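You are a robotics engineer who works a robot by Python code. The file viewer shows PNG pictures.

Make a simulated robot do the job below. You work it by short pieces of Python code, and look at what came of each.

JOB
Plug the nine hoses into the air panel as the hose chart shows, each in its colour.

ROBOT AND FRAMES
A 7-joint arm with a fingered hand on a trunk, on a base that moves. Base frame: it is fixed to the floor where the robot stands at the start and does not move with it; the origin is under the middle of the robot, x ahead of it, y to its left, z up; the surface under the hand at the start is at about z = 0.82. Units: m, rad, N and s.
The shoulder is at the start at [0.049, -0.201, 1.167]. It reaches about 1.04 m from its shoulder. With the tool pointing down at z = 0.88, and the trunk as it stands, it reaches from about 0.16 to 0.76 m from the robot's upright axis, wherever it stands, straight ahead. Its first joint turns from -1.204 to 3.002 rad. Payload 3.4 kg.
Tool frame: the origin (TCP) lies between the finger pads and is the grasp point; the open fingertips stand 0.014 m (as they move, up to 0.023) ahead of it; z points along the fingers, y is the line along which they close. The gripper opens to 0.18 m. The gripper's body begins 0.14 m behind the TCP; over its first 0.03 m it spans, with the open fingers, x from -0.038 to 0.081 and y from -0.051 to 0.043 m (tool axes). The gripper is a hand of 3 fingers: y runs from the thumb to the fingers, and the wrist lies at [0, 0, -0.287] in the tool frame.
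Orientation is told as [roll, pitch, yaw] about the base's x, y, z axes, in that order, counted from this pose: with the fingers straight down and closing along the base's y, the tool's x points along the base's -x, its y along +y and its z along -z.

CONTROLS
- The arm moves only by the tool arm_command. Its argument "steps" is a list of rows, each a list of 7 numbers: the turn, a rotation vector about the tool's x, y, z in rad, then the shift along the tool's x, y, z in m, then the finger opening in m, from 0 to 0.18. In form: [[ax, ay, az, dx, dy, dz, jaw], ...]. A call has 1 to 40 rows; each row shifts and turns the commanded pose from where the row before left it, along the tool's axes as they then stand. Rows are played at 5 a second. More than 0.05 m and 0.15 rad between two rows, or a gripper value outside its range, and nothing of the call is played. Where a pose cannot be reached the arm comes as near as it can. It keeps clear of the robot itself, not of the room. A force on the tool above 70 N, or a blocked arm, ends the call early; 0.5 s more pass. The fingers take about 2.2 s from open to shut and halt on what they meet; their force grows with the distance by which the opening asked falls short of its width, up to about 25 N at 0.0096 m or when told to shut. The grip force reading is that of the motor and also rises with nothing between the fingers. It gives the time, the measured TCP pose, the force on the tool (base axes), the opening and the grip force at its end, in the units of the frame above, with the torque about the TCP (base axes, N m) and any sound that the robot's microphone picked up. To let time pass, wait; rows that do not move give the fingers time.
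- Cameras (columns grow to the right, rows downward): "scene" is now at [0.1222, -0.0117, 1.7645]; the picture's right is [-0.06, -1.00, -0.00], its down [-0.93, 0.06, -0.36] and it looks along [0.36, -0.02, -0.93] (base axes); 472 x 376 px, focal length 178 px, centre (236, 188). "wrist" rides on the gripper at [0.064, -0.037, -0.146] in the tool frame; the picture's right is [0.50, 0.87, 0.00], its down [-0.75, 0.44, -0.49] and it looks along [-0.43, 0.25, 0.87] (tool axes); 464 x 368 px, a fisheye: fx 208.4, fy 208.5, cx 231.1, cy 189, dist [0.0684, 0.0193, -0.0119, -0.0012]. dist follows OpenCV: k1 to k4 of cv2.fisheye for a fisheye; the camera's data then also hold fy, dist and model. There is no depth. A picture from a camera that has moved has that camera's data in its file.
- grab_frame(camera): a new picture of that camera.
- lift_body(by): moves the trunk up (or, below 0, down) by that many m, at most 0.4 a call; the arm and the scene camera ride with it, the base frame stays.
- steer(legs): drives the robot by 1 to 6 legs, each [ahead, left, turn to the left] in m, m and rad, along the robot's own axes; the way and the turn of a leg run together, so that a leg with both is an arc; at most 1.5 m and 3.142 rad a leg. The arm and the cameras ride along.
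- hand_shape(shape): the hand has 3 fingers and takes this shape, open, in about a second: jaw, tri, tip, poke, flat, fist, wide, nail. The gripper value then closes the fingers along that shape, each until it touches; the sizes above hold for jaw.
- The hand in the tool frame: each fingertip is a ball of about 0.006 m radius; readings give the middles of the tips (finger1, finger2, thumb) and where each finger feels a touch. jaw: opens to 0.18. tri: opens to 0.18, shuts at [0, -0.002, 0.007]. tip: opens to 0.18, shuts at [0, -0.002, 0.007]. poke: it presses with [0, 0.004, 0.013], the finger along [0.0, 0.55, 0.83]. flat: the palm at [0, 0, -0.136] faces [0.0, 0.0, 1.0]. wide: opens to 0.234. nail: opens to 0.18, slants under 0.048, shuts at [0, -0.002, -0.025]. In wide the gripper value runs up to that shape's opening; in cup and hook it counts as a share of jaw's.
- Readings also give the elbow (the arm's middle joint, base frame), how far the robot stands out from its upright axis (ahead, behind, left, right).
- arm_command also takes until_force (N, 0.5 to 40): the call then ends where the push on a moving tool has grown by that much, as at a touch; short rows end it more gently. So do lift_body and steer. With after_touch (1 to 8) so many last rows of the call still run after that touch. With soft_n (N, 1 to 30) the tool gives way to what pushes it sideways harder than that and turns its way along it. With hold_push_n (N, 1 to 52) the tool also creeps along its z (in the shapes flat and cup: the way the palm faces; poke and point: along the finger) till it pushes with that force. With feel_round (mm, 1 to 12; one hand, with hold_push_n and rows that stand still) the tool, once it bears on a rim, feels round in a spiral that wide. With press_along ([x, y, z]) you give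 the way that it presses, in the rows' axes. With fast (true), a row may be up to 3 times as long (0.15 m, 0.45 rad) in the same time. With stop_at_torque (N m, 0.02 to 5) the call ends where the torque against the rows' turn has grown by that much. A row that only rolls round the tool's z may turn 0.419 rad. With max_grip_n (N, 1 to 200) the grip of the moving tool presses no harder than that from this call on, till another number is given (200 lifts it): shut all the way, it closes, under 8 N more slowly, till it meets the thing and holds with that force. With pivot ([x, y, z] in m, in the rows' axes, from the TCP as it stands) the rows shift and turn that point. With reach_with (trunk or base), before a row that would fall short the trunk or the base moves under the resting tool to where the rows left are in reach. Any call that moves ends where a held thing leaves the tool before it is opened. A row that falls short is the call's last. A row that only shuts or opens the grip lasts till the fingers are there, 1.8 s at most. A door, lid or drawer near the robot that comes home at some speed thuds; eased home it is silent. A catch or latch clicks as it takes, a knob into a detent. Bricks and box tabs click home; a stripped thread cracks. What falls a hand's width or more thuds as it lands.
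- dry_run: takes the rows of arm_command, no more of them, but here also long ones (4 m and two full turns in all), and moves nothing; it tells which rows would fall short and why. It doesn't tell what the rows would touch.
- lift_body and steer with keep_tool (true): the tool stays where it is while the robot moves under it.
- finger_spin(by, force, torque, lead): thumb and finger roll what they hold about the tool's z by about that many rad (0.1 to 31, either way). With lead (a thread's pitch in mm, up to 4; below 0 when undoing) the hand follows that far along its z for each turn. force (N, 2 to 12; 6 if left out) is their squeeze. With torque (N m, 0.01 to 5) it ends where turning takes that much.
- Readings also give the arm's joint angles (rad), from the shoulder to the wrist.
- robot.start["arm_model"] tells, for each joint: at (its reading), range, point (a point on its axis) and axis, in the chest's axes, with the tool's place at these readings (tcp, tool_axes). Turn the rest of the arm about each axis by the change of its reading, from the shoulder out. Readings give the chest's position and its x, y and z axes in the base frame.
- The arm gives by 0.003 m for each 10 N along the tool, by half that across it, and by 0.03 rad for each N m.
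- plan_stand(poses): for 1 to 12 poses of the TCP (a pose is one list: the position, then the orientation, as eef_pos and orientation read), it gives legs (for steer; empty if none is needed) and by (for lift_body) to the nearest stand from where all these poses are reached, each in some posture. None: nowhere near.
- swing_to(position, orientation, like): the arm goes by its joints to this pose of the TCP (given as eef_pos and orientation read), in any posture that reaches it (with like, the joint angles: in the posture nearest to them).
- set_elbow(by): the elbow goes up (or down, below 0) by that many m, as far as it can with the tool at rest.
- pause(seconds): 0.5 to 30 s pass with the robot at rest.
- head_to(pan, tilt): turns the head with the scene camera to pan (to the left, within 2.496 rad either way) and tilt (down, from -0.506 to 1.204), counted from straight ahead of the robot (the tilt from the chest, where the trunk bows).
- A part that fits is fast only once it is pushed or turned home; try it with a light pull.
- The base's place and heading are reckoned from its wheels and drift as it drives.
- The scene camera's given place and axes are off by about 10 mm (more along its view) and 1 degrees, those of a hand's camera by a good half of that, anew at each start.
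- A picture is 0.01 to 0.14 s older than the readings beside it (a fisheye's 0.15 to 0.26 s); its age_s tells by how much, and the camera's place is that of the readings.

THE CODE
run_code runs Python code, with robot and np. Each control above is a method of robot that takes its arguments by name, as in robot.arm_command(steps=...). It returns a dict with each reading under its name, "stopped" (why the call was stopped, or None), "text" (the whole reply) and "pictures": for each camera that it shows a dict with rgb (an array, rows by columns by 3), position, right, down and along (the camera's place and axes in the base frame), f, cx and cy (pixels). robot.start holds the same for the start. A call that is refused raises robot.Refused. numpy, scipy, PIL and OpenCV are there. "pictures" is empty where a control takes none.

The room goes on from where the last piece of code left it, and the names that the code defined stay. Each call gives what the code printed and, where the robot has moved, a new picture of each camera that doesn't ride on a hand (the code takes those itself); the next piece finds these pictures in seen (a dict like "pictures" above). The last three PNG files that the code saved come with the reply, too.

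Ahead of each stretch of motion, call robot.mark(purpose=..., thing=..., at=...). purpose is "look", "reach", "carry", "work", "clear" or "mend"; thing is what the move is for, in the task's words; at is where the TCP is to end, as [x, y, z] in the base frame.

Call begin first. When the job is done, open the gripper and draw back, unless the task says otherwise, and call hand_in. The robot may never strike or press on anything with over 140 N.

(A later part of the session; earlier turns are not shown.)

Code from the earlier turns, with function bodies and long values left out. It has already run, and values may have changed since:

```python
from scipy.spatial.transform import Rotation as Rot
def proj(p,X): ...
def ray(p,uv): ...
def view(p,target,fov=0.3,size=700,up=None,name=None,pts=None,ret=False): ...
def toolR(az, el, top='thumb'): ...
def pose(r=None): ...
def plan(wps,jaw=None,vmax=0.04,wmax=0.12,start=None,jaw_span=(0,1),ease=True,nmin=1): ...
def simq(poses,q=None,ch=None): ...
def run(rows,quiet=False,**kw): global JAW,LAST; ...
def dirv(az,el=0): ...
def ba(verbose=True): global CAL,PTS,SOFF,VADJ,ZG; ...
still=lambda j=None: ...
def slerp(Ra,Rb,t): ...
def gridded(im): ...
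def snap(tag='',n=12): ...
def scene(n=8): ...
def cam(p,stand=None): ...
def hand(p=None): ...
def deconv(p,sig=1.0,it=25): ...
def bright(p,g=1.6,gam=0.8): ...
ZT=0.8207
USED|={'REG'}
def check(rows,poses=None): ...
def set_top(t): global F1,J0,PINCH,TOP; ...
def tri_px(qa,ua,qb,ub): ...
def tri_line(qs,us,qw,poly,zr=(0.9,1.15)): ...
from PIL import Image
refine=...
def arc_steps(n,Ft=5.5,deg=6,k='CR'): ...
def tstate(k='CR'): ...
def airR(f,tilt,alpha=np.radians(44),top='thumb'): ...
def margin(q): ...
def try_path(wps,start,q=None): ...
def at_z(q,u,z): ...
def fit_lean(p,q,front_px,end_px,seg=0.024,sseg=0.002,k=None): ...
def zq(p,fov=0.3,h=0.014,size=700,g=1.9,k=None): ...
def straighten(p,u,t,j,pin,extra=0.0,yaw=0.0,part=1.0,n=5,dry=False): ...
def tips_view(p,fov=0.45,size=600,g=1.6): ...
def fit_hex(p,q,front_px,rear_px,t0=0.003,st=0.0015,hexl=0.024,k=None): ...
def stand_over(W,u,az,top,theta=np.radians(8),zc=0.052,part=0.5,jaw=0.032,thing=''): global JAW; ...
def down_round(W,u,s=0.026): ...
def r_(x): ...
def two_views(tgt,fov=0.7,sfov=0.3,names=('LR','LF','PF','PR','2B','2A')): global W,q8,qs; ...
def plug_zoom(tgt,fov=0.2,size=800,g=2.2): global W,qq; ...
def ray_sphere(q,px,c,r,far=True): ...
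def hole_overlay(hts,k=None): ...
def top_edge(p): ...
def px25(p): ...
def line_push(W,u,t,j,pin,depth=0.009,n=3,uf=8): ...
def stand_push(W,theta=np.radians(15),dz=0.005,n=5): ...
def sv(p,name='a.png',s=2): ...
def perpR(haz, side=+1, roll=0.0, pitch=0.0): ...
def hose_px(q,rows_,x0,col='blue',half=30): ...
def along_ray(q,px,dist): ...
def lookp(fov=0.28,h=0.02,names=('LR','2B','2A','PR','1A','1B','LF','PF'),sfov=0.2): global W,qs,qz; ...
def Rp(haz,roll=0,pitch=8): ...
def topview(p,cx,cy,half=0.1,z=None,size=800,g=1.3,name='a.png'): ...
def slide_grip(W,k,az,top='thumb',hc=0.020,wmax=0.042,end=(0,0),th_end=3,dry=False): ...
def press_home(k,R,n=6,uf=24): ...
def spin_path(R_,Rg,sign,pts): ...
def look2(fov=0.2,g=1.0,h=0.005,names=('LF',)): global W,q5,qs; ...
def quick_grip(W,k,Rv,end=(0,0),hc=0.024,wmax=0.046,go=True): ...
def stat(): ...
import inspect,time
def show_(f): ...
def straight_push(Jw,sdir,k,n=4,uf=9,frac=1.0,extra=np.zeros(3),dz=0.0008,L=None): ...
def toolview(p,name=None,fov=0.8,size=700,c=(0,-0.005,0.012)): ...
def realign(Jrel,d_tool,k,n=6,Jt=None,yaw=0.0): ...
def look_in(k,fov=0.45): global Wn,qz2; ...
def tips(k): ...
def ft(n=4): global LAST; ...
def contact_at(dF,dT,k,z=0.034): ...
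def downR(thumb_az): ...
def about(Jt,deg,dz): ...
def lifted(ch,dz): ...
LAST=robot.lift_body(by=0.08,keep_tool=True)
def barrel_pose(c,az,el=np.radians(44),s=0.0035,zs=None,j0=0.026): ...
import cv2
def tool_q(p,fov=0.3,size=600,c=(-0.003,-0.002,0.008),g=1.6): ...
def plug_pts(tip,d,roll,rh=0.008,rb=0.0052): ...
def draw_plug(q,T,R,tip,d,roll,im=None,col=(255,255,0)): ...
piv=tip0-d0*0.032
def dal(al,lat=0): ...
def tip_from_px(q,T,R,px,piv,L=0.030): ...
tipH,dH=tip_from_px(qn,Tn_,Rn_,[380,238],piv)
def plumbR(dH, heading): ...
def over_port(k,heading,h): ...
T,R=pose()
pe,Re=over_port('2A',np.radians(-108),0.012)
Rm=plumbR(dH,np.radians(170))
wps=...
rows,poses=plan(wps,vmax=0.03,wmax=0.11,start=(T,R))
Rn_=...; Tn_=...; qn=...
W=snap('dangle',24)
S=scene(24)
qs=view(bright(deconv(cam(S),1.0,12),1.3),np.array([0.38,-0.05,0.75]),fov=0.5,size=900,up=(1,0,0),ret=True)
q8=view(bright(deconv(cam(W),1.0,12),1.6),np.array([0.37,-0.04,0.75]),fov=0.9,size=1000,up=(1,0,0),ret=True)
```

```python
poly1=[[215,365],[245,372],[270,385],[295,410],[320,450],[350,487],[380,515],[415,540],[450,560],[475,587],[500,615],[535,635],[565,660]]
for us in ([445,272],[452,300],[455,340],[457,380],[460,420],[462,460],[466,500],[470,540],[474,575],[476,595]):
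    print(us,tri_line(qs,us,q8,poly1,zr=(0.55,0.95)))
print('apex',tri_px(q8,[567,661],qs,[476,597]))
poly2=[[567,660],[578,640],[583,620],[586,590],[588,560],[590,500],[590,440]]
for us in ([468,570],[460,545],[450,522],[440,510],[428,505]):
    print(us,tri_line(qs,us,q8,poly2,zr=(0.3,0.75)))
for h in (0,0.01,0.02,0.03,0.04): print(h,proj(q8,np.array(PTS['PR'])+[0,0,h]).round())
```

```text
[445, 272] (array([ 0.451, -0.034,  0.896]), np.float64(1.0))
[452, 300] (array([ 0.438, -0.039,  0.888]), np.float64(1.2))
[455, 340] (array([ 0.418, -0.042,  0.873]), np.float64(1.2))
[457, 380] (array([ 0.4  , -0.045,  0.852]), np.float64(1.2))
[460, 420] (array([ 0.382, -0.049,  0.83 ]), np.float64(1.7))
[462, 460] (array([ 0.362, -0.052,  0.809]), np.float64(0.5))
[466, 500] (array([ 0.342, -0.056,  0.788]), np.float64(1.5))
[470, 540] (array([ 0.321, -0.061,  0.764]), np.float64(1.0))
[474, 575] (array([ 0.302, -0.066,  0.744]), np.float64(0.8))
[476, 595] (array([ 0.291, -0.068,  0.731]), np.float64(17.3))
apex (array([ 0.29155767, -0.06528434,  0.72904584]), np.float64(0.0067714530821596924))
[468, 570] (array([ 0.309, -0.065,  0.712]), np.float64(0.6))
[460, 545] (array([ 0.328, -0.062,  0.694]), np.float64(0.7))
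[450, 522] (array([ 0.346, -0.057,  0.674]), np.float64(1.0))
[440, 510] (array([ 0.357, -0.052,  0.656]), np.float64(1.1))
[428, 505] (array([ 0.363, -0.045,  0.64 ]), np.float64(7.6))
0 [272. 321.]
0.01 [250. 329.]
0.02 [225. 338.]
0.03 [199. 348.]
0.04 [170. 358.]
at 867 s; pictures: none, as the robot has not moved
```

```python
Th,Rh=hand(W); cw_=cam(W)
def on_plane_tool(px,n):
    d=Rh.T@ray(cw_,np.array(px)); o=Rh.T@(np.array(cw_['position'])-Th); t=-(o@n)/(d@n); return ((o+t*d)*1000).round(1)
for px in ([368,472],[322,462]): print('thumb knuckle',on_plane_tool(np.array(px)/2.5,np.array([1.0,0,0])))
print('thumb base',on_plane_tool(np.array([335,860])/2.5,np.array([1.0,0,0])))
T,R=pose()
set_top('thumb')
Rc_=downR(np.radians(87))
for tilt,ax in ((0,0),(20,0),(30,0)):
    Rq=Rot.from_rotvec([np.radians(tilt),0,0]).as_matrix()@Rc_
    Pc=np.array([0.317,-0.062,0.76])+Rq@np.array([0,0.004,0.014])
    wps=[(np.array([0.35,-0.12,0.93]),slerp(R,Rq,0.7)),(Pc-Rq[:,2]*0.07,Rq),(Pc,Rq)]
    rows,poses=plan(wps,jaw=0.04,vmax=0.03,start=(T,R))
    print(tilt,Rq[:,2].round(2),Pc.round(3),check(rows,poses))
```

```text
thumb knuckle [  0.  -53.8 -61.8]
thumb knuckle [  0.  -63.  -65.8]
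thumb base [   0.   -34.2 -134.7]
13 every row is in reach | model: end [ 1.25  0.75 -1.91  2.35 -2.18  1.37  0.19] err 0.0000
0 [ 0.  0. -1.] [ 0.317 -0.066  0.746] True
13 every row is in reach | model: end [ 0.96  1.14 -1.66  2.35 -2.16  0.97 -0.25] err 0.0000
20 [ 0.    0.34 -0.94] [ 0.317 -0.061  0.745] True
13 every row is in reach | model: end [ 0.87  1.26 -1.66  2.28 -2.    0.69 -0.52] err 0.0000
30 [ 0.    0.5  -0.87] [ 0.317 -0.058  0.746] True
at 867 s; pictures: scene
```

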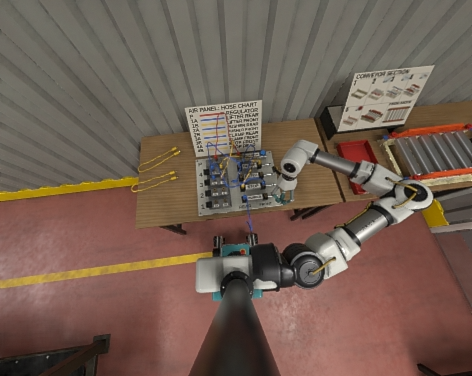

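```python
T,R=pose()
ax_=np.cross([0,0,1.0],dirv(np.radians(12)))
Rq=Rot.from_rotvec(-ax_*np.radians(10)).as_matrix()@downR(np.radians(102)); print(Rq[:,2].round(2))
Pc=np.array([0.402,-0.0485,0.834])-Rq@np.array([0,0,0.007])
pre=Pc-Rq[:,2]*0.055
rows,poses=plan([(np.array([0.395,-0.11,0.94]),slerp(R,Rq,0.7)),(pre,Rq)],jaw=0.03,vmax=0.03,start=(T,R))
r2,p2=plan([(Pc,Rq)],jaw=0.03,start=(pre,Rq))
if check(rows+r2,poses+p2):
    robot.mark(purpose='mend',thing='dangling blue hose from PUSHER REAR',at=[float(v) for v in Pc])
    run(rows+[still(0.03)]*2,quiet=True,max_grip_n=200); stat(); print(LAST['joint angles'])
    W2=snap('over hose',16); refine(W2)
    q2=view(bright(deconv(cam(W2),1.0,12),1.6),np.array([0.40,-0.045,0.85]),fov=0.8,size=900,up=(1,0,0),ret=True)
    im=np.ascontiguousarray(gridded(np.asarray(q2['rgb']).astype(np.uint8)))
    for X in ([0.451,-0.034,0.896],[0.438,-0.039,0.888],[0.418,-0.042,0.873],[0.4,-0.045,0.852],[0.382,-0.049,0.83],[0.362,-0.052,0.809]):
        cv2.circle(im,tuple(np.round(proj(q2,np.array(X))).astype(int)),4,(255,255,0),1)
    Image.fromarray(im).save('a.png')
```

```text
[ 0.17  0.04 -0.98]
11 every row is in reach | model: end [ 1.53  0.74 -1.85  2.4  -2.03  1.38 -0.06] err 0.0000
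None w 0.0286 0.0 F [-0.07, 0.02, 0.04] [[0.0193, 0.0107, 0.0077], [-0.0178, 0.011, 0.0065], [-0.0004, -0.022, 0.0078]] touch None pinch [ 0.394  -0.0508  0.888 ] None
[1.822, 0.675, -1.955, 2.466, -1.848, 1.293, 0.042]
ports ['1B', 'LF'] adj [ 0.9 -2.4  1.3 -1.  -1.2 -2.8] rms px 0.1
at 870 s; pictures: scene, a.png
```

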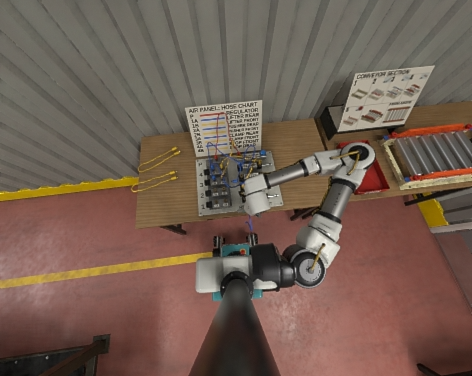

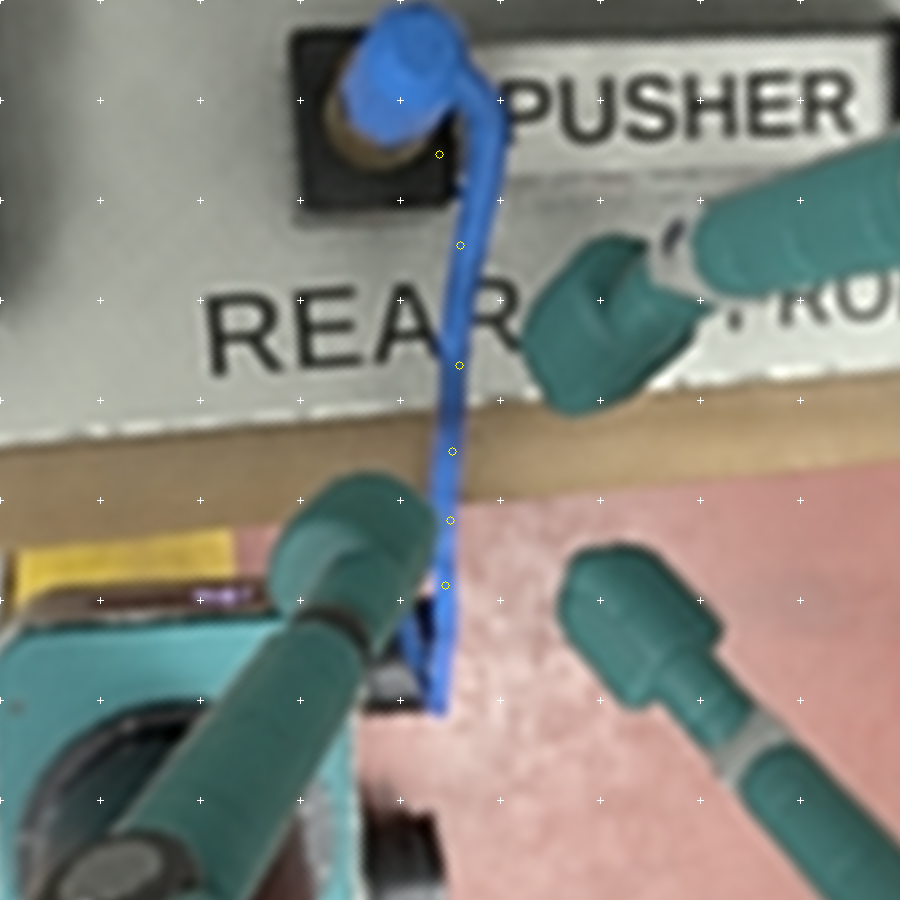

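```python
T,R=pose()
r2,p2=plan([(Pc+[0,0.001,0.001],Rq)],jaw=0.03,start=(T,R),vmax=0.012)
run(r2,quiet=True,until_force=4); stat()
if not LAST['stopped']:
    run([still(0.015),still(0.003),still(0.003)],quiet=True); stat()
    Wq=snap('caged',12); Wq['adj']=W2.get('adj')
    q=toolview(Wq,fov=1.0,size=800,c=(0,0,-0.005)); Image.fromarray(gridded(q['rgb'])).save('a.png')
```

```text
None w 0.0287 0.1 F [0.3, -0.1, 0.1] [[0.0193, 0.0107, 0.0077], [-0.0178, 0.011, 0.0065], [-0.0004, -0.022, 0.0078]] touch None pinch [ 0.4035 -0.0503  0.8364] None
None w 0.0 24.4 F [0.02, -0.04, 0.75] [[0.0041, 0.0028, 0.0093], [-0.0056, 0.004, 0.0085], [0.0, -0.0048, 0.009]] touch None pinch [ 0.4035 -0.0496  0.8378] None
at 875 s; pictures: scene, a.png
```

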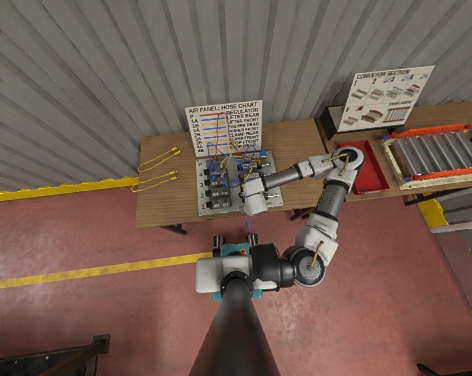

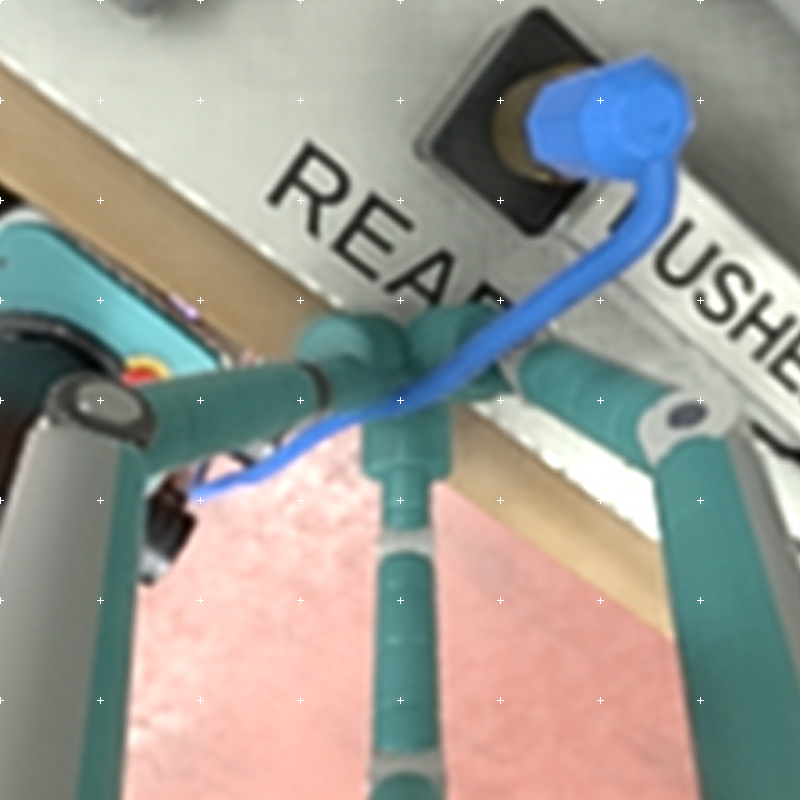

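```python
T,R=pose()
Ra=Rot.from_rotvec([np.radians(-10),0,0]).as_matrix()@downR(np.radians(85)); Rb=Rot.from_rotvec([np.radians(-10),0,0]).as_matrix()@downR(np.radians(55))
print(Ra[:,2].round(2))
wps=[(np.array([0.39,-0.035,0.885]),slerp(R,Ra,0.45)),(np.array([0.355,0.03,0.96]),Ra),(np.array([0.325,0.12,1.02]),slerp(Ra,Rb,0.5)),(np.array([0.32,0.21,1.06]),Rb)]
rows,poses=plan(wps,vmax=0.025,start=(T,R))
if check(rows,poses):
    robot.mark(purpose='mend',thing='dangling blue hose, up onto the bench',at=[0.32,0.21,1.06])
    run(rows+[still()]*3,quiet=True); stat(); print(LAST['joint angles'])
    for i in range(2): S=scene(16)
    W=snap('pull',16)
    Image.fromarray(np.clip(bright(W,1.4)['rgb'],0,255).astype(np.uint8)).resize((1160,920),Image.LANCZOS).save('a.png')
    qs=view(bright(deconv(cam(S),1.0,12),1.3),np.array([0.40,0.12,0.9]),fov=0.7,size=900,up=(1,0,0),ret=True); Image.fromarray(gridded(np.asarray(qs['rgb']).astype(np.uint8))).save('b.png')
```

```text
[ 0.   -0.17 -0.98]
17 every row is in reach | model: end [ 2.14 -0.17 -1.68  1.78 -1.04  1.46  0.87] err 0.0000
None w 0.0 25.0 F [15.31, -25.71, -17.29] [[0.0045, 0.0059, 0.0105], [-0.002, 0.0071, 0.007], [-0.001, 0.0008, 0.0058]] touch None pinch [0.3254 0.1957 1.0456] None
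[1.979, -0.188, -1.613, 1.772, -1.175, 1.576, 0.96]
at 885 s; pictures: scene, a.png, b.png
```

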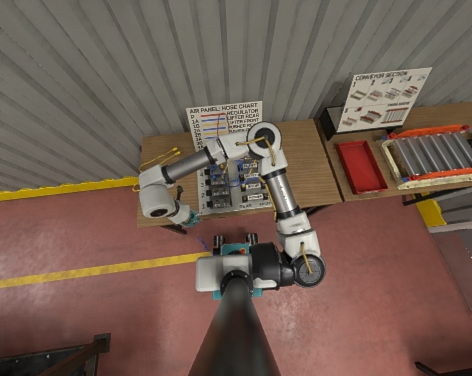

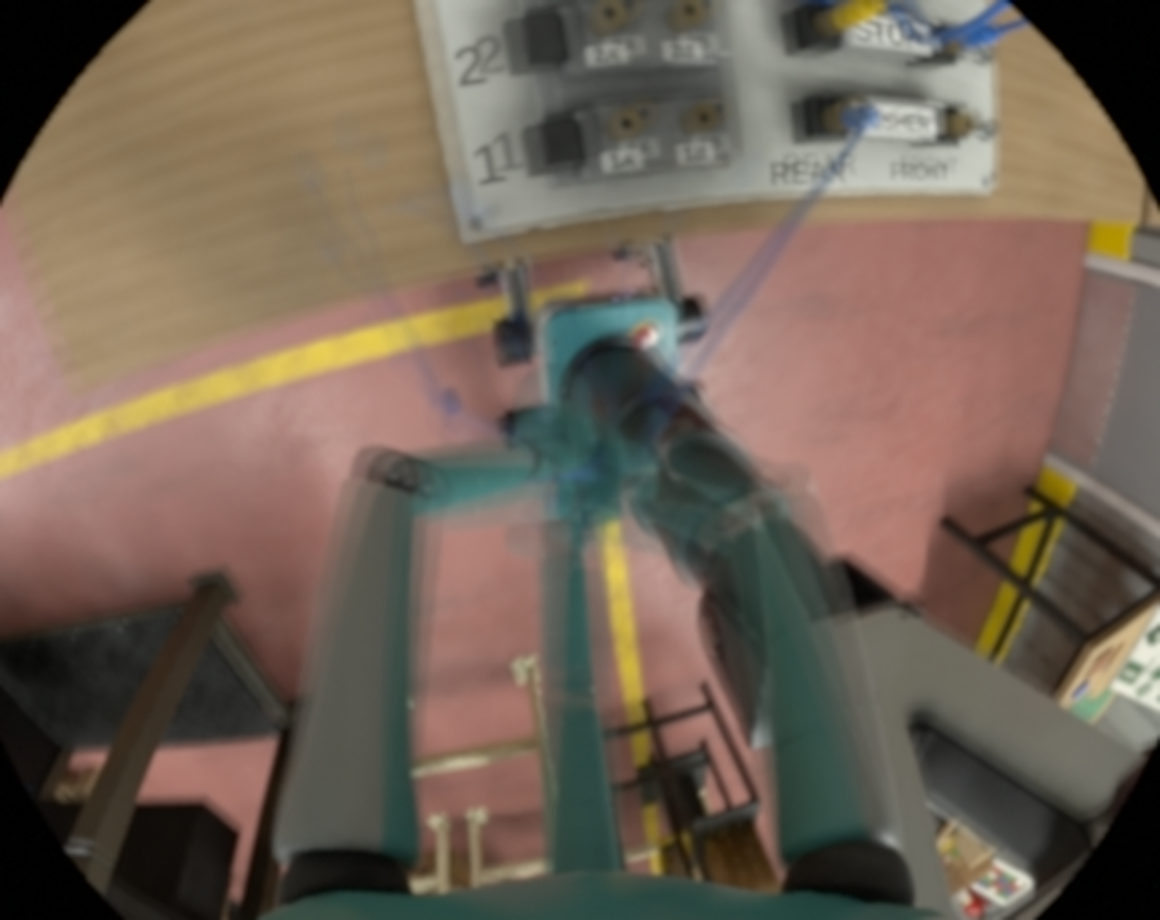

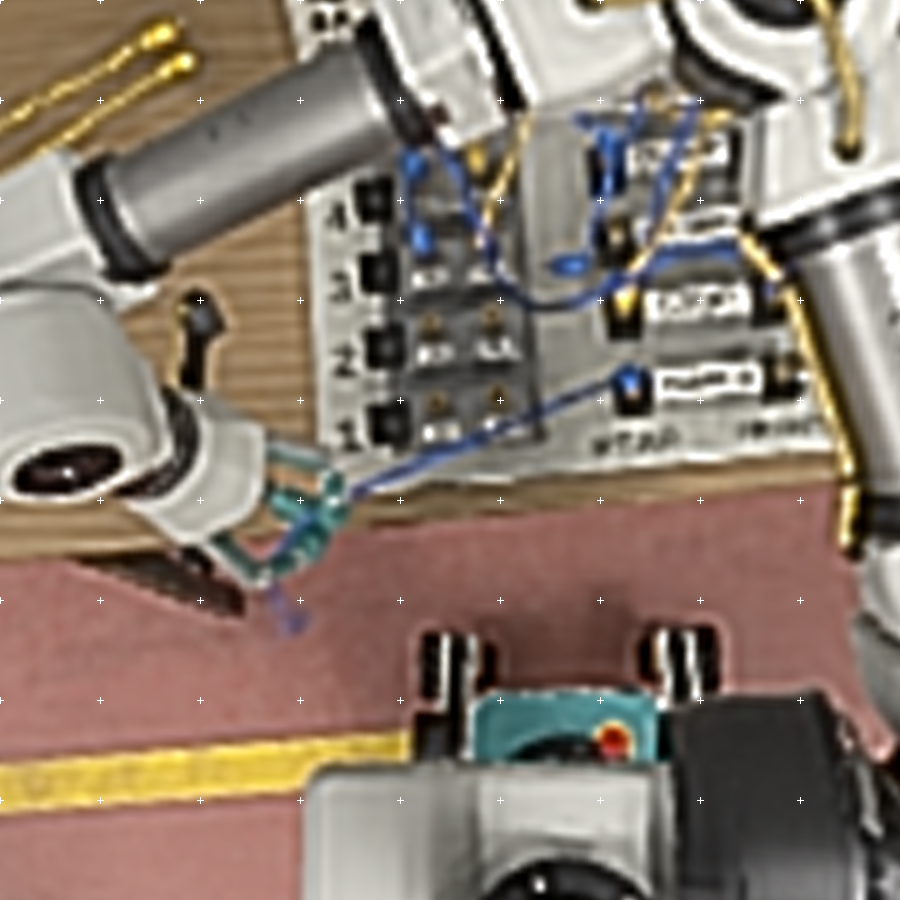

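```python
Wa=snap('state',4)
LAST=robot.arm_command(steps=[still()]); stat(); print(LAST['text'])
W=snap('state',8); S=scene(8)
Image.fromarray(np.clip(bright(W,1.4)['rgb'],0,255).astype(np.uint8)).resize((1160,920),Image.LANCZOS).save('a.png')
qs=view(bright(deconv(cam(S),1.0,12),1.3),np.array([0.40,0.12,0.9]),fov=0.7,size=900,up=(1,0,0),ret=True); Image.fromarray(gridded(np.asarray(qs['rgb']).astype(np.uint8))).save('b.png')
```

```text
None w 0.0 25.1 F [-0.01, 0.34, 0.1] [[-0.0158, 0.0027, 0.0015], [-0.0009, -0.0115, 0.0048], [0.0003, 0.005, 0.0054]] touch None pinch [0.3197 0.2075 1.0538] None
clock: 887.5
eef_pos: [0.3208, 0.2102, 1.0597]
orientation: [0.142, 0.103, 2.538]
contact_force: [-0.5, -0.4, 0.4]
mean force: [-0.01, 0.34, 0.1]
wrist_torque: [-0.01, 0.03, 0.02]
gripper_width: 0.0
grasp_force: 25.1
shape: jaw
fingertips: [[-0.0158, 0.0027, 0.0015], [-0.0009, -0.0115, 0.0048], [0.0003, 0.005, 0.0054]]
joint angles: [1.986, -0.185, -1.597, 1.773, -1.164, 1.573, 0.956]
elbow: [0.4715, -0.0629, 1.3863]
joints allow a turn about the tool's z of: [2.793, -4.014]
trunk travel left (down, up): [-0.353, 0.189]
robot x, y, heading: [0.0941, 0.0423, -0.01]
stands out: [0.459, 0.286, 0.288, 0.27]
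chest position: [0.1079, 0.0407, 1.2485]
chest axes: [[0.9993, -0.0033, -0.0362], [0.0034, 1.0, 0.0006], [0.0362, -0.0007, 0.9993]]
head pan, tilt: [-0.065, 1.201]
at 889 s; pictures: scene, a.png, b.png
```

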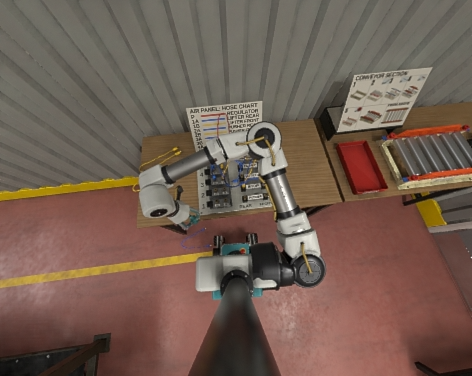

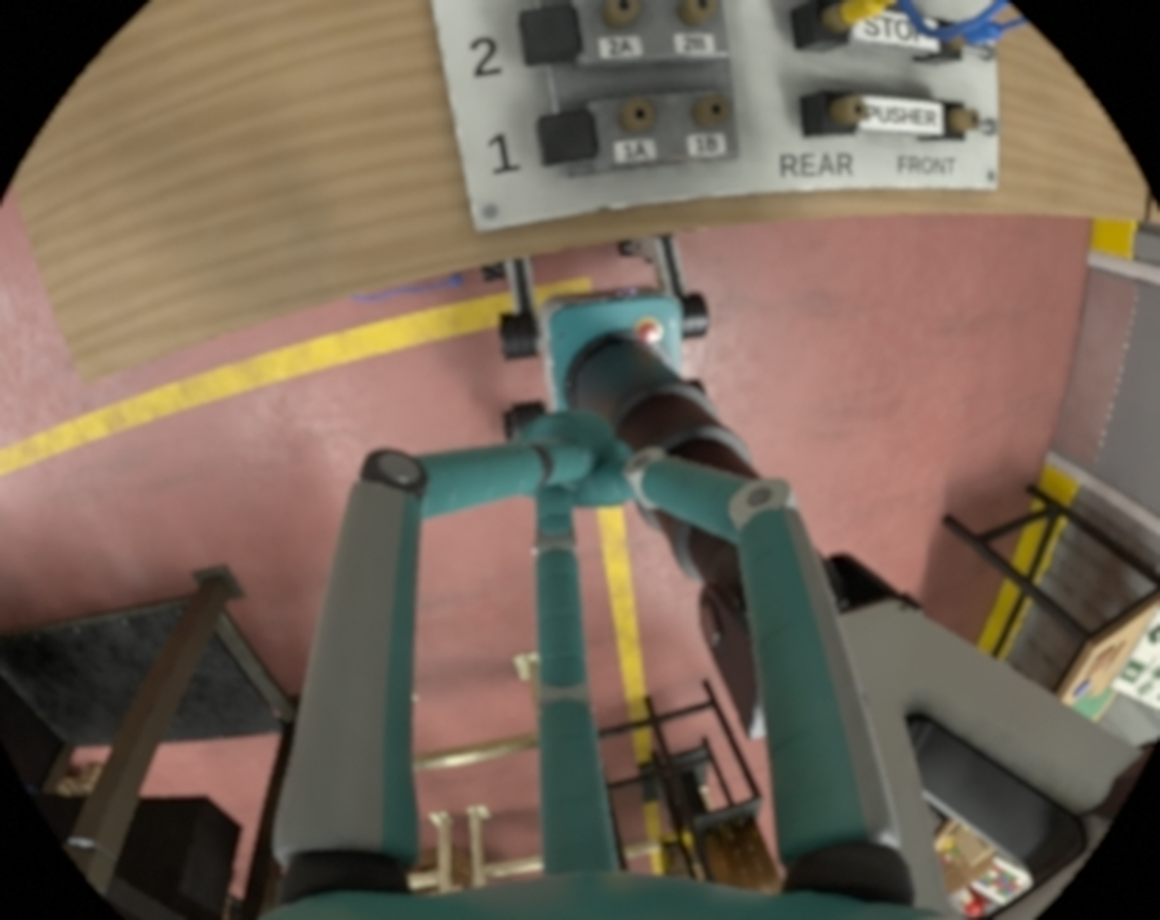

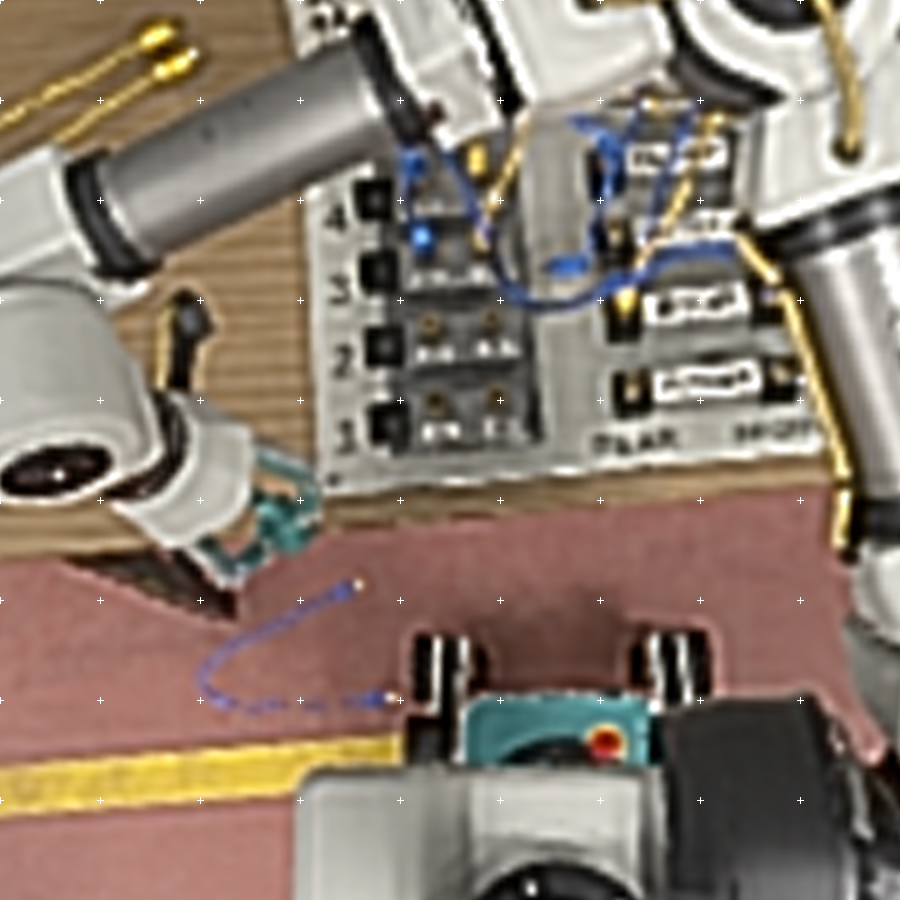

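```python
USED.discard('PR')
S=scene(32)
qs=view(bright(deconv(cam(S),1.0,12),1.3),np.array([0.36,0.36,0.0]),fov=0.4,size=900,up=(1,0,0),ret=True); Image.fromarray(gridded(np.asarray(qs['rgb']).astype(np.uint8))).save('b.png')
W=snap('floor',32)
q8=view(bright(deconv(cam(W),1.0,12),1.6),np.array([0.36,0.36,0.0]),fov=0.6,size=900,up=(1,0,0),ret=True); Image.fromarray(gridded(np.asarray(q8['rgb']).astype(np.uint8))).save('z.png')
Image.fromarray(np.clip(S['rgb'],0,255).astype(np.uint8)).resize((1416,1128),Image.LANCZOS).save('a.png')
for j in robot.start['arm_model'].items() if isinstance(robot.start['arm_model'],dict) else enumerate(robot.start['arm_model']): print(j)
```

```text
('at', [1.93068, 0.80512, -1.29573, 1.66016, -1.33064, 2.01167, 2.50437])
('range', [[-1.15192, 2.96706], [-0.40143, 2.56563], [-2.56563, 2.56563], [0.03491, 2.51327], [-2.86234, 2.86234], [-2.00713, 2.00713], [-3.00197, 3.00197]])
('point', [[0.0159, -0.121, 0.0008], [0.0158, -0.1959, 0.0012], [0.0906, -0.279, 0.03], [0.2827, -0.4515, 0.1131], [0.3609, -0.3896, 0.1763], [0.4268, -0.1736, 0.2849], [0.4324, -0.1741, 0.2302]])
('axis', [[-0.0004, -1.0, 0.0043], [0.3554, -0.0042, -0.9347], [0.6475, -0.7201, 0.2495], [-0.5252, -0.1845, 0.8307], [0.4922, 0.7305, 0.4734], [-0.7992, 0.5947, -0.0868], [0.1019, -0.0083, -0.9948]])
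('slides', [False, False, False, False, False, False, False])
('tcp', [0.4561, -0.176, -0.0008])
('tool_axes', [[-0.9948, -0.0002, -0.1019], [0.0006, 1.0, -0.0083], [0.1019, -0.0083, -0.9948]])
at 897 s; pictures: b.png, z.png, a.png
```

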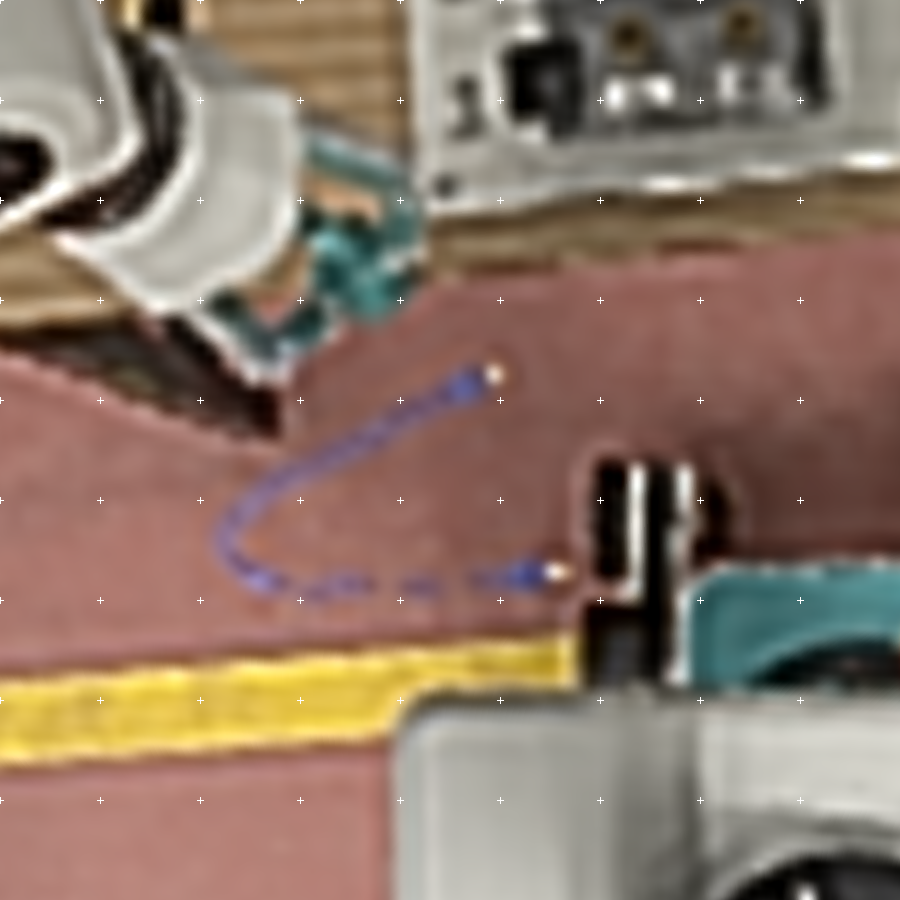

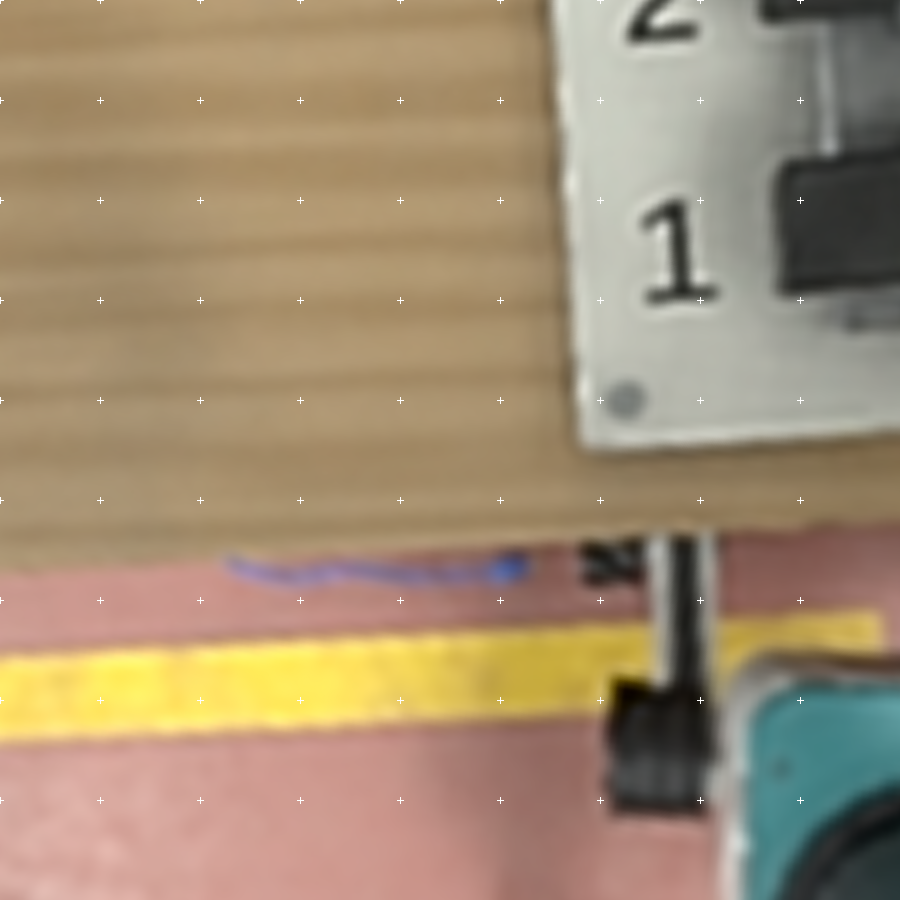

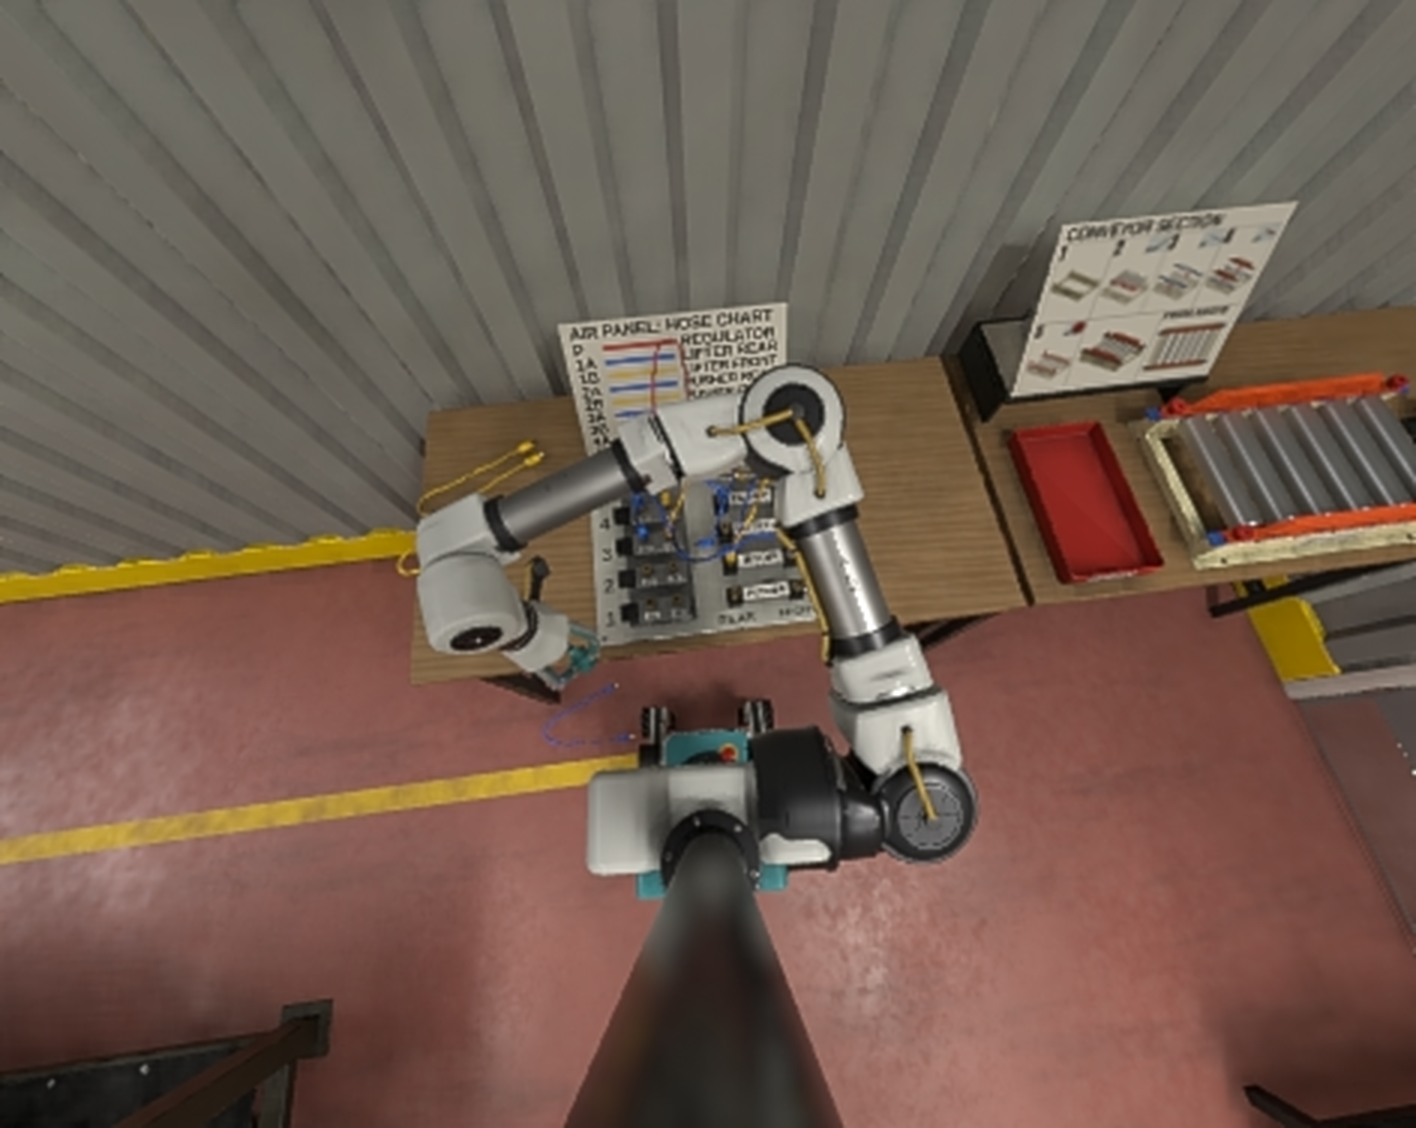

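```python
for n_,u in (('plugA',[525,574]),('tipA',[555,572]),('legA',[400,585]),('legA2',[300,590]),('apex',[225,540]),('legB',[350,445]),('plugB',[468,385]),('benchleg foot',[275,420])):
    print(n_,at_z(qs,u,0.005).round(3))
for n_,u in (('plugA',[510,569]),('legA',[450,577]),('legA',[400,574]),('legA',[340,570]),('legA',[290,577]),('legA',[230,560]),('caster',[590,565]),('wheel',[615,750])):
    print('wrist',n_,at_z(q8,u,0.005).round(3))
print('tri plugA',tri_px(qs,[525,574],q8,[510,569]))
for u in ([0,568],[450,545],[850,523]): print('edge',at_z(q8,u,ZT).round(3))
def rpy(R):
    return Rot.from_matrix(R@np.diag([-1,1,-1.0]).T).as_euler('xyz').tolist()
print(rpy(pose()[1]),LAST['orientation'])
for el in (90,60,52):
  for top in ('thumb','f1'):
    for az in (-90,90):
        Rg=toolR(np.radians(az),np.radians(el),top)
        r=robot.plan_stand(poses=[[0.30,0.40,0.012]+rpy(Rg),[0.30,0.40,0.1]+rpy(Rg)])
        print(el,top,az,r if not isinstance(r,dict) else r.get('text'))
```

```text
plugA [0.254 0.296 0.005]
tipA [0.256 0.271 0.005]
legA [0.246 0.402 0.005]
legA2 [0.243 0.488 0.005]
apex [0.286 0.554 0.005]
legB [0.365 0.445 0.005]
plugB [0.414 0.344 0.005]
benchleg foot [0.388 0.511 0.005]
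wrist plugA [0.261 0.309 0.005]
wrist legA [0.254 0.359 0.005]
wrist legA [0.256 0.402 0.005]
wrist legA [0.259 0.453 0.005]
wrist legA [0.252 0.496 0.005]
wrist legA [0.266 0.548 0.005]
wrist caster [0.265 0.243 0.005]
wrist wheel [0.111 0.222 0.005]
tri plugA (array([ 0.25587791,  0.30864043, -0.05734174]), np.float64(0.009815017079148195))
edge [0.353 0.4   0.821]
edge [0.361 0.273 0.821]
edge [0.368 0.167 0.821]
[0.14200000000000013, 0.1030000000000002, 2.5379999999999994] [0.142, 0.103, 2.538]
90 thumb -90 legs: [[-0.075, 0.375, 0.0]]
by: -0.3
90 thumb 90 legs: [[0.0, 0.375, 0.0]]
by: -0.3
90 f1 -90 legs: [[0.0, 0.375, 0.0]]
by: -0.3
90 f1 90 legs: [[-0.075, 0.375, 0.0]]
by: -0.3
60 thumb -90 legs: [[-0.075, 0.675, 0.0]]
by: -0.3
60 thumb 90 legs: [[0.0, 0.3, 0.0]]
by: -0.3
60 f1 -90 legs: [[-0.075, 0.675, 0.0]]
by: -0.3
60 f1 90 legs: [[-0.075, 0.375, 0.0]]
by: -0.3
52 thumb -90 legs: [[-0.075, 0.675, 0.0]]
by: -0.3
52 thumb 90 legs: [[-0.075, 0.225, 0.0], [0.0, 0.0, 0.262]]
by: -0.3
52 f1 -90 legs: [[-0.075, 0.675, 0.0]]
by: -0.3
52 f1 90 legs: [[-0.075, 0.225, 0.0], [0.0, 0.0, 0.262]]
by: -0.3
at 900 s; pictures: scene
```

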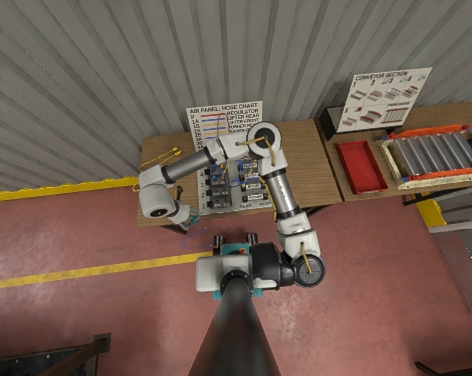

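```python
r=robot.plan_stand(poses=[[0.30,0.40,0.012]+rpy(Rg)]); print(r.keys(), r.get('legs'), r.get('by'))
t0=time.time()
for top in ('f1',):
    Rg=toolR(np.radians(-90),np.radians(52),top)
    for dx in (0.36,0.42,0.48):
        out=[]
        for dy in (-0.45,-0.35,-0.25,-0.15):
            p_=[0.094+dx,0.042+dy,0.012]
            r=robot.plan_stand(poses=[p_+rpy(Rg)])
            out.append((dy,r.get('legs'),r.get('by')))
        print(top,dx,out)
print(time.time()-t0)
```

```text
dict_keys(['stopped', 'text', 'legs', 'by', 'pictures']) [[-0.075, 0.3, 0.0]] -0.3
f1 0.36 [(-0.45, [[0.075, 0.0, 0.0]], -0.3), (-0.35, [[0.075, 0.0, 0.0]], -0.3), (-0.25, [[0.075, 0.075, 0.0]], -0.3), (-0.15, [[0.075, 0.225, 0.0]], -0.3)]
f1 0.42 [(-0.45, [[0.15, -0.15, 0.0]], -0.3), (-0.35, [[0.075, 0.0, 0.0], [0.0, 0.0, 0.262]], -0.3), (-0.25, [[0.075, 0.075, 0.0], [0.0, 0.0, 0.262]], -0.3), (-0.15, [[0.075, 0.15, 0.0], [0.0, 0.0, 0.262]], -0.3)]
f1 0.48 [(-0.45, [[0.15, -0.225, 0.0], [0.0, 0.0, 1.047]], -0.3), (-0.35, [[0.15, -0.225, 0.0], [0.0, 0.0, 1.047]], -0.3), (-0.25, [[0.075, -0.075, 0.0], [0.0, 0.0, 1.047]], -0.3), (-0.15, [[0.075, 0.0, 0.0], [0.0, 0.0, 1.047]], -0.3)]
4.055469989776611
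at 904 s; pictures: scene
```

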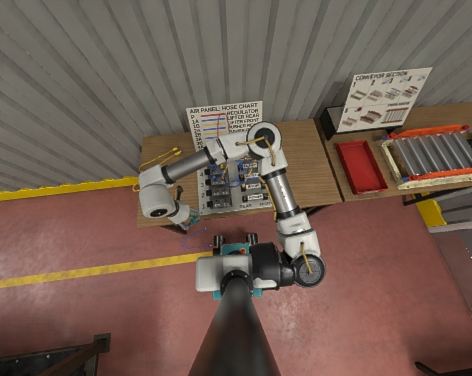

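```python
cS=cam(S)
for n_,u in (('cabinet foot',[108,345]),('cabinet',[50,350]),('right thing',[418,364]),('bench leg L',[184,233]),('bench leg R',[305,214])):
    print(n_,at_z(cS,u,0.0).round(2))
# emulate a base at B facing psi by moving the target into the present base's frame
def emu(B,psi,p_,R_):
    M=Rot.from_rotvec([0,0,-0.01-psi]).as_matrix()
    return (np.array([0.094,0.042,0])+M@(np.array(p_)-[B[0],B[1],0])).tolist()+rpy(M@R_)
for top in ('f1','thumb'):
    Rg=toolR(np.radians(-90),np.radians(52),top)
    for B in ((-0.10,0.35),(-0.10,0.45),(-0.13,0.40)):
        r=robot.plan_stand(poses=[emu(B,np.pi/2,[0.257,0.34,0.012],Rg),emu(B,np.pi/2,[0.257,0.36,0.06],Rg)])
        print(top,B,r.get('legs'),r.get('by'))
show_(cam); show_(hand); show_(snap)
```

```text
cabinet foot [-0.48  1.11  0.  ]
cabinet [-0.49  1.57  0.  ]
right thing [-0.76 -1.42  0.  ]
bench leg L [0.39 0.53 0.  ]
bench leg R [ 0.52 -0.72  0.  ]
f1 (-0.1, 0.35) [[0.0, -0.075, 0.0]] -0.3
f1 (-0.1, 0.45) [[-0.075, -0.075, 0.0]] -0.3
f1 (-0.13, 0.4) [[0.0, -0.075, 0.0]] -0.3
thumb (-0.1, 0.35) [[0.0, -0.075, 0.0]] -0.3
thumb (-0.1, 0.45) [[-0.075, -0.075, 0.0]] -0.3
thumb (-0.13, 0.4) [[0.0, -0.075, 0.0]] -0.3
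cam
18: p .get 'model' call1 'fisheye' compare_op:bool(!=) pop_jump_if_false:to L1 scam p call1 jump_forward:to L2 cal p None p .get 'adj' call1 call3 =>q
19: stand pop_jump_if_not_none:to L3 p .get 'stand' CUR call2 =>stand
20: SOFF .get stand np .zeros 3 call1 call2 =>s Rz s 2 binary_subscr call1 .T =>Rm np .array L0 (0.55, 0, 0) call1 =>c
21: ('Rm', 'q') 'position' binary_subscr c - np .r_ s None 2 binary_slice 0 T2 binary_subscr - @ c + q 'position' =>None
22: ('right', 'down', 'along') get_iter for_iter:to L5 =>('k', 'Rm') ('q', 'k') binary_subscr @ ('q', 'k') =>None jump_backward:to L4 end_for
23: q return_value
hand
4: p copy pop_jump_if_true:to L1 VIEWS -1 binary_subscr =>('p', 'p') 'hand' binary_subscr unpack_sequence =>('T', 'R') p .get 'adj' call1 =>e
5: e pop_jump_if_not_none:to L2 ('T', 'R') T2 return_value
6: Rot .from_rotvec e 3 None binary_slice call1 .as_matrix call0 =>Re cal p call1 'position' binary_subscr =>cp
7: ('cp', 'e') None 3 binary_slice + ('Re', 'T') cp - @ + ('Re', 'R') @ T2 return_value
snap
12: grab 'wrist' n call2 =>p pose call0 p 'tool' =>None ('tag', 'p') 'tag' =>None CUR p 'stand' =>None np .array LAST 'fingertips' binary_subscr call1 p 'tips' =>None LAST .get 'touch' call1 p 'touch' =>None VIEWS .append p call1 fuse p call1 return_value
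at 906 s; pictures: scene
```

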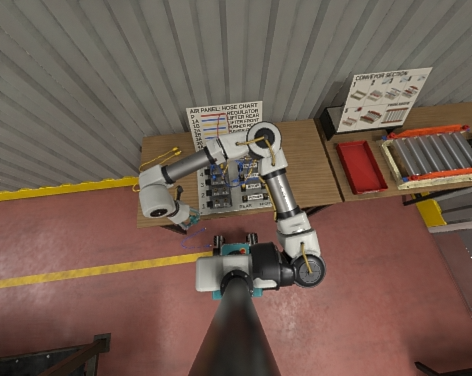

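```python
robot.mark(purpose='mend',thing='blue hose on the floor',at=[0.257,0.335,0.012])
LAST=robot.steer(legs=[[-0.25,0,0],[0.096,0.353,np.pi/2+0.01]]); print(LAST['stopped'],LAST['robot x, y, heading'],LAST['eef_pos'])
if not LAST['stopped']:
    LAST=robot.lift_body(by=-0.35); print(LAST['text'])
CUR=5; SOFF[5]=np.zeros(3)
```

```text
None [-0.3099, 0.3249, 1.611] [-0.4911, 0.5409, 1.0584]
clock: 916.8
eef_pos: [-0.492, 0.5398, 0.7088]
orientation: [0.141, 0.103, -2.135]
contact_force: [-0.2, -1.0, 0.3]
wrist_torque: [-0.01, -0.03, 0.04]
gripper_width: 0.0
grasp_force: 25.2
shape: jaw
fingertips: [[-0.0158, 0.0027, 0.0015], [-0.0009, -0.0115, 0.0048], [0.0003, 0.005, 0.0054]]
joint angles: [2.597, -0.419, -1.445, 1.902, -1.087, 1.515, 1.335]
elbow: [-0.3161, 0.8043, 1.0422]
trunk travel left (down, up): [-0.005, 0.537]
robot x, y, heading: [-0.3101, 0.3249, 1.611]
stands out: [0.573, 0.287, 0.318, 0.279]
chest position: [-0.3202, 0.4894, 0.9008]
chest axes: [[-0.0321, 0.8368, -0.5465], [-0.9993, -0.0382, 0.0001], [-0.0208, 0.5461, 0.8375]]
head pan, tilt: [-0.065, 1.201]
at 917 s; pictures: scene
```

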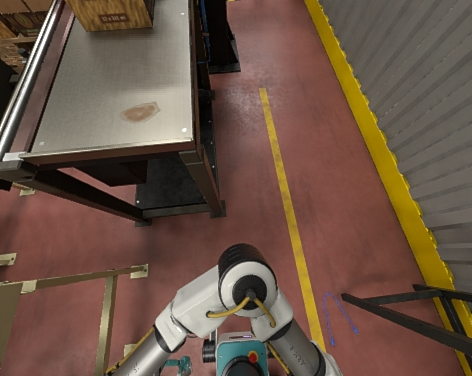

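```python
T,R=pose(); set_top('f1')
S=scene(16); cS=cam(S)
qs=view(bright(deconv(cS,1.0,12),1.3),np.array([0.3,0.42,0.0]),fov=0.6,size=800,up=(1,0,0),ret=True); Image.fromarray(gridded(np.asarray(qs['rgb']).astype(np.uint8))).save('b.png')
Rg=toolR(np.radians(-90),np.radians(52),'f1')
Rm=downR(np.radians(80))
for mids in ([(-0.27,0.74,0.52),(-0.0,0.66,0.28)],[(-0.25,0.68,0.55),(0.05,0.55,0.33)]):
    wps=[(np.array(mids[0]),slerp(R,Rm,0.6)),(np.array(mids[1]),slerp(Rm,Rg,0.4)),(np.array([0.08,0.385,0.09]),Rg)]
    rows,poses=plan(wps,jaw=0.03,vmax=0.045,wmax=0.12,start=(T,R))
    print(len(rows),check(rows,poses))
    print(np.array([q for q,e in simq(poses)])[::4].round(2))
```

```text
27 every row is in reach | model: end [ 0.69  0.99 -1.61  1.19 -1.72  0.75  1.33] err 0.0000
27 True
[[ 2.58 -0.36 -1.48  1.95 -1.11  1.49  1.35]
 [ 2.4   0.04 -1.69  2.15 -1.34  1.45  1.42]
 [ 2.2   0.51 -1.87  2.29 -1.68  1.4   1.5 ]
 [ 1.9   0.96 -1.93  2.28 -1.95  1.36  1.47]
 [ 1.53  1.25 -1.83  2.05 -2.05  1.15  1.4 ]
 [ 1.15  1.19 -1.74  1.67 -1.94  0.95  1.42]
 [ 0.8   1.05 -1.66  1.3  -1.77  0.78  1.37]]
25 would fall short: row 10, 11, 12, 13, 14 (row 10: joint 3, 4 at its end (1 is at the shoulder); short by 0.031 m and 0.07 rad; another posture of the arm reaches the last pose; with reach_with the robot looks for a place from which the rows are in reach) | model: end [ 0.71  0.99 -1.64  1.19 -1.7   0.74  1.33] err 0.0238
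25 False
[[ 2.58 -0.36 -1.47  1.96 -1.11  1.49  1.36]
 [ 2.4   0.07 -1.68  2.28 -1.35  1.43  1.57]
 [ 2.19  0.63 -1.9   2.51 -1.74  1.42  1.7 ]
 [ 1.87  1.31 -1.96  2.51 -2.05  1.39  1.43]
 [ 1.4   1.6  -1.87  2.25 -2.17  1.03  1.36]
 [ 1.    1.28 -1.77  1.73 -2.02  0.83  1.52]
 [ 0.71  0.99 -1.64  1.19 -1.7   0.74  1.33]]
at 922 s; pictures: scene, b.png
```

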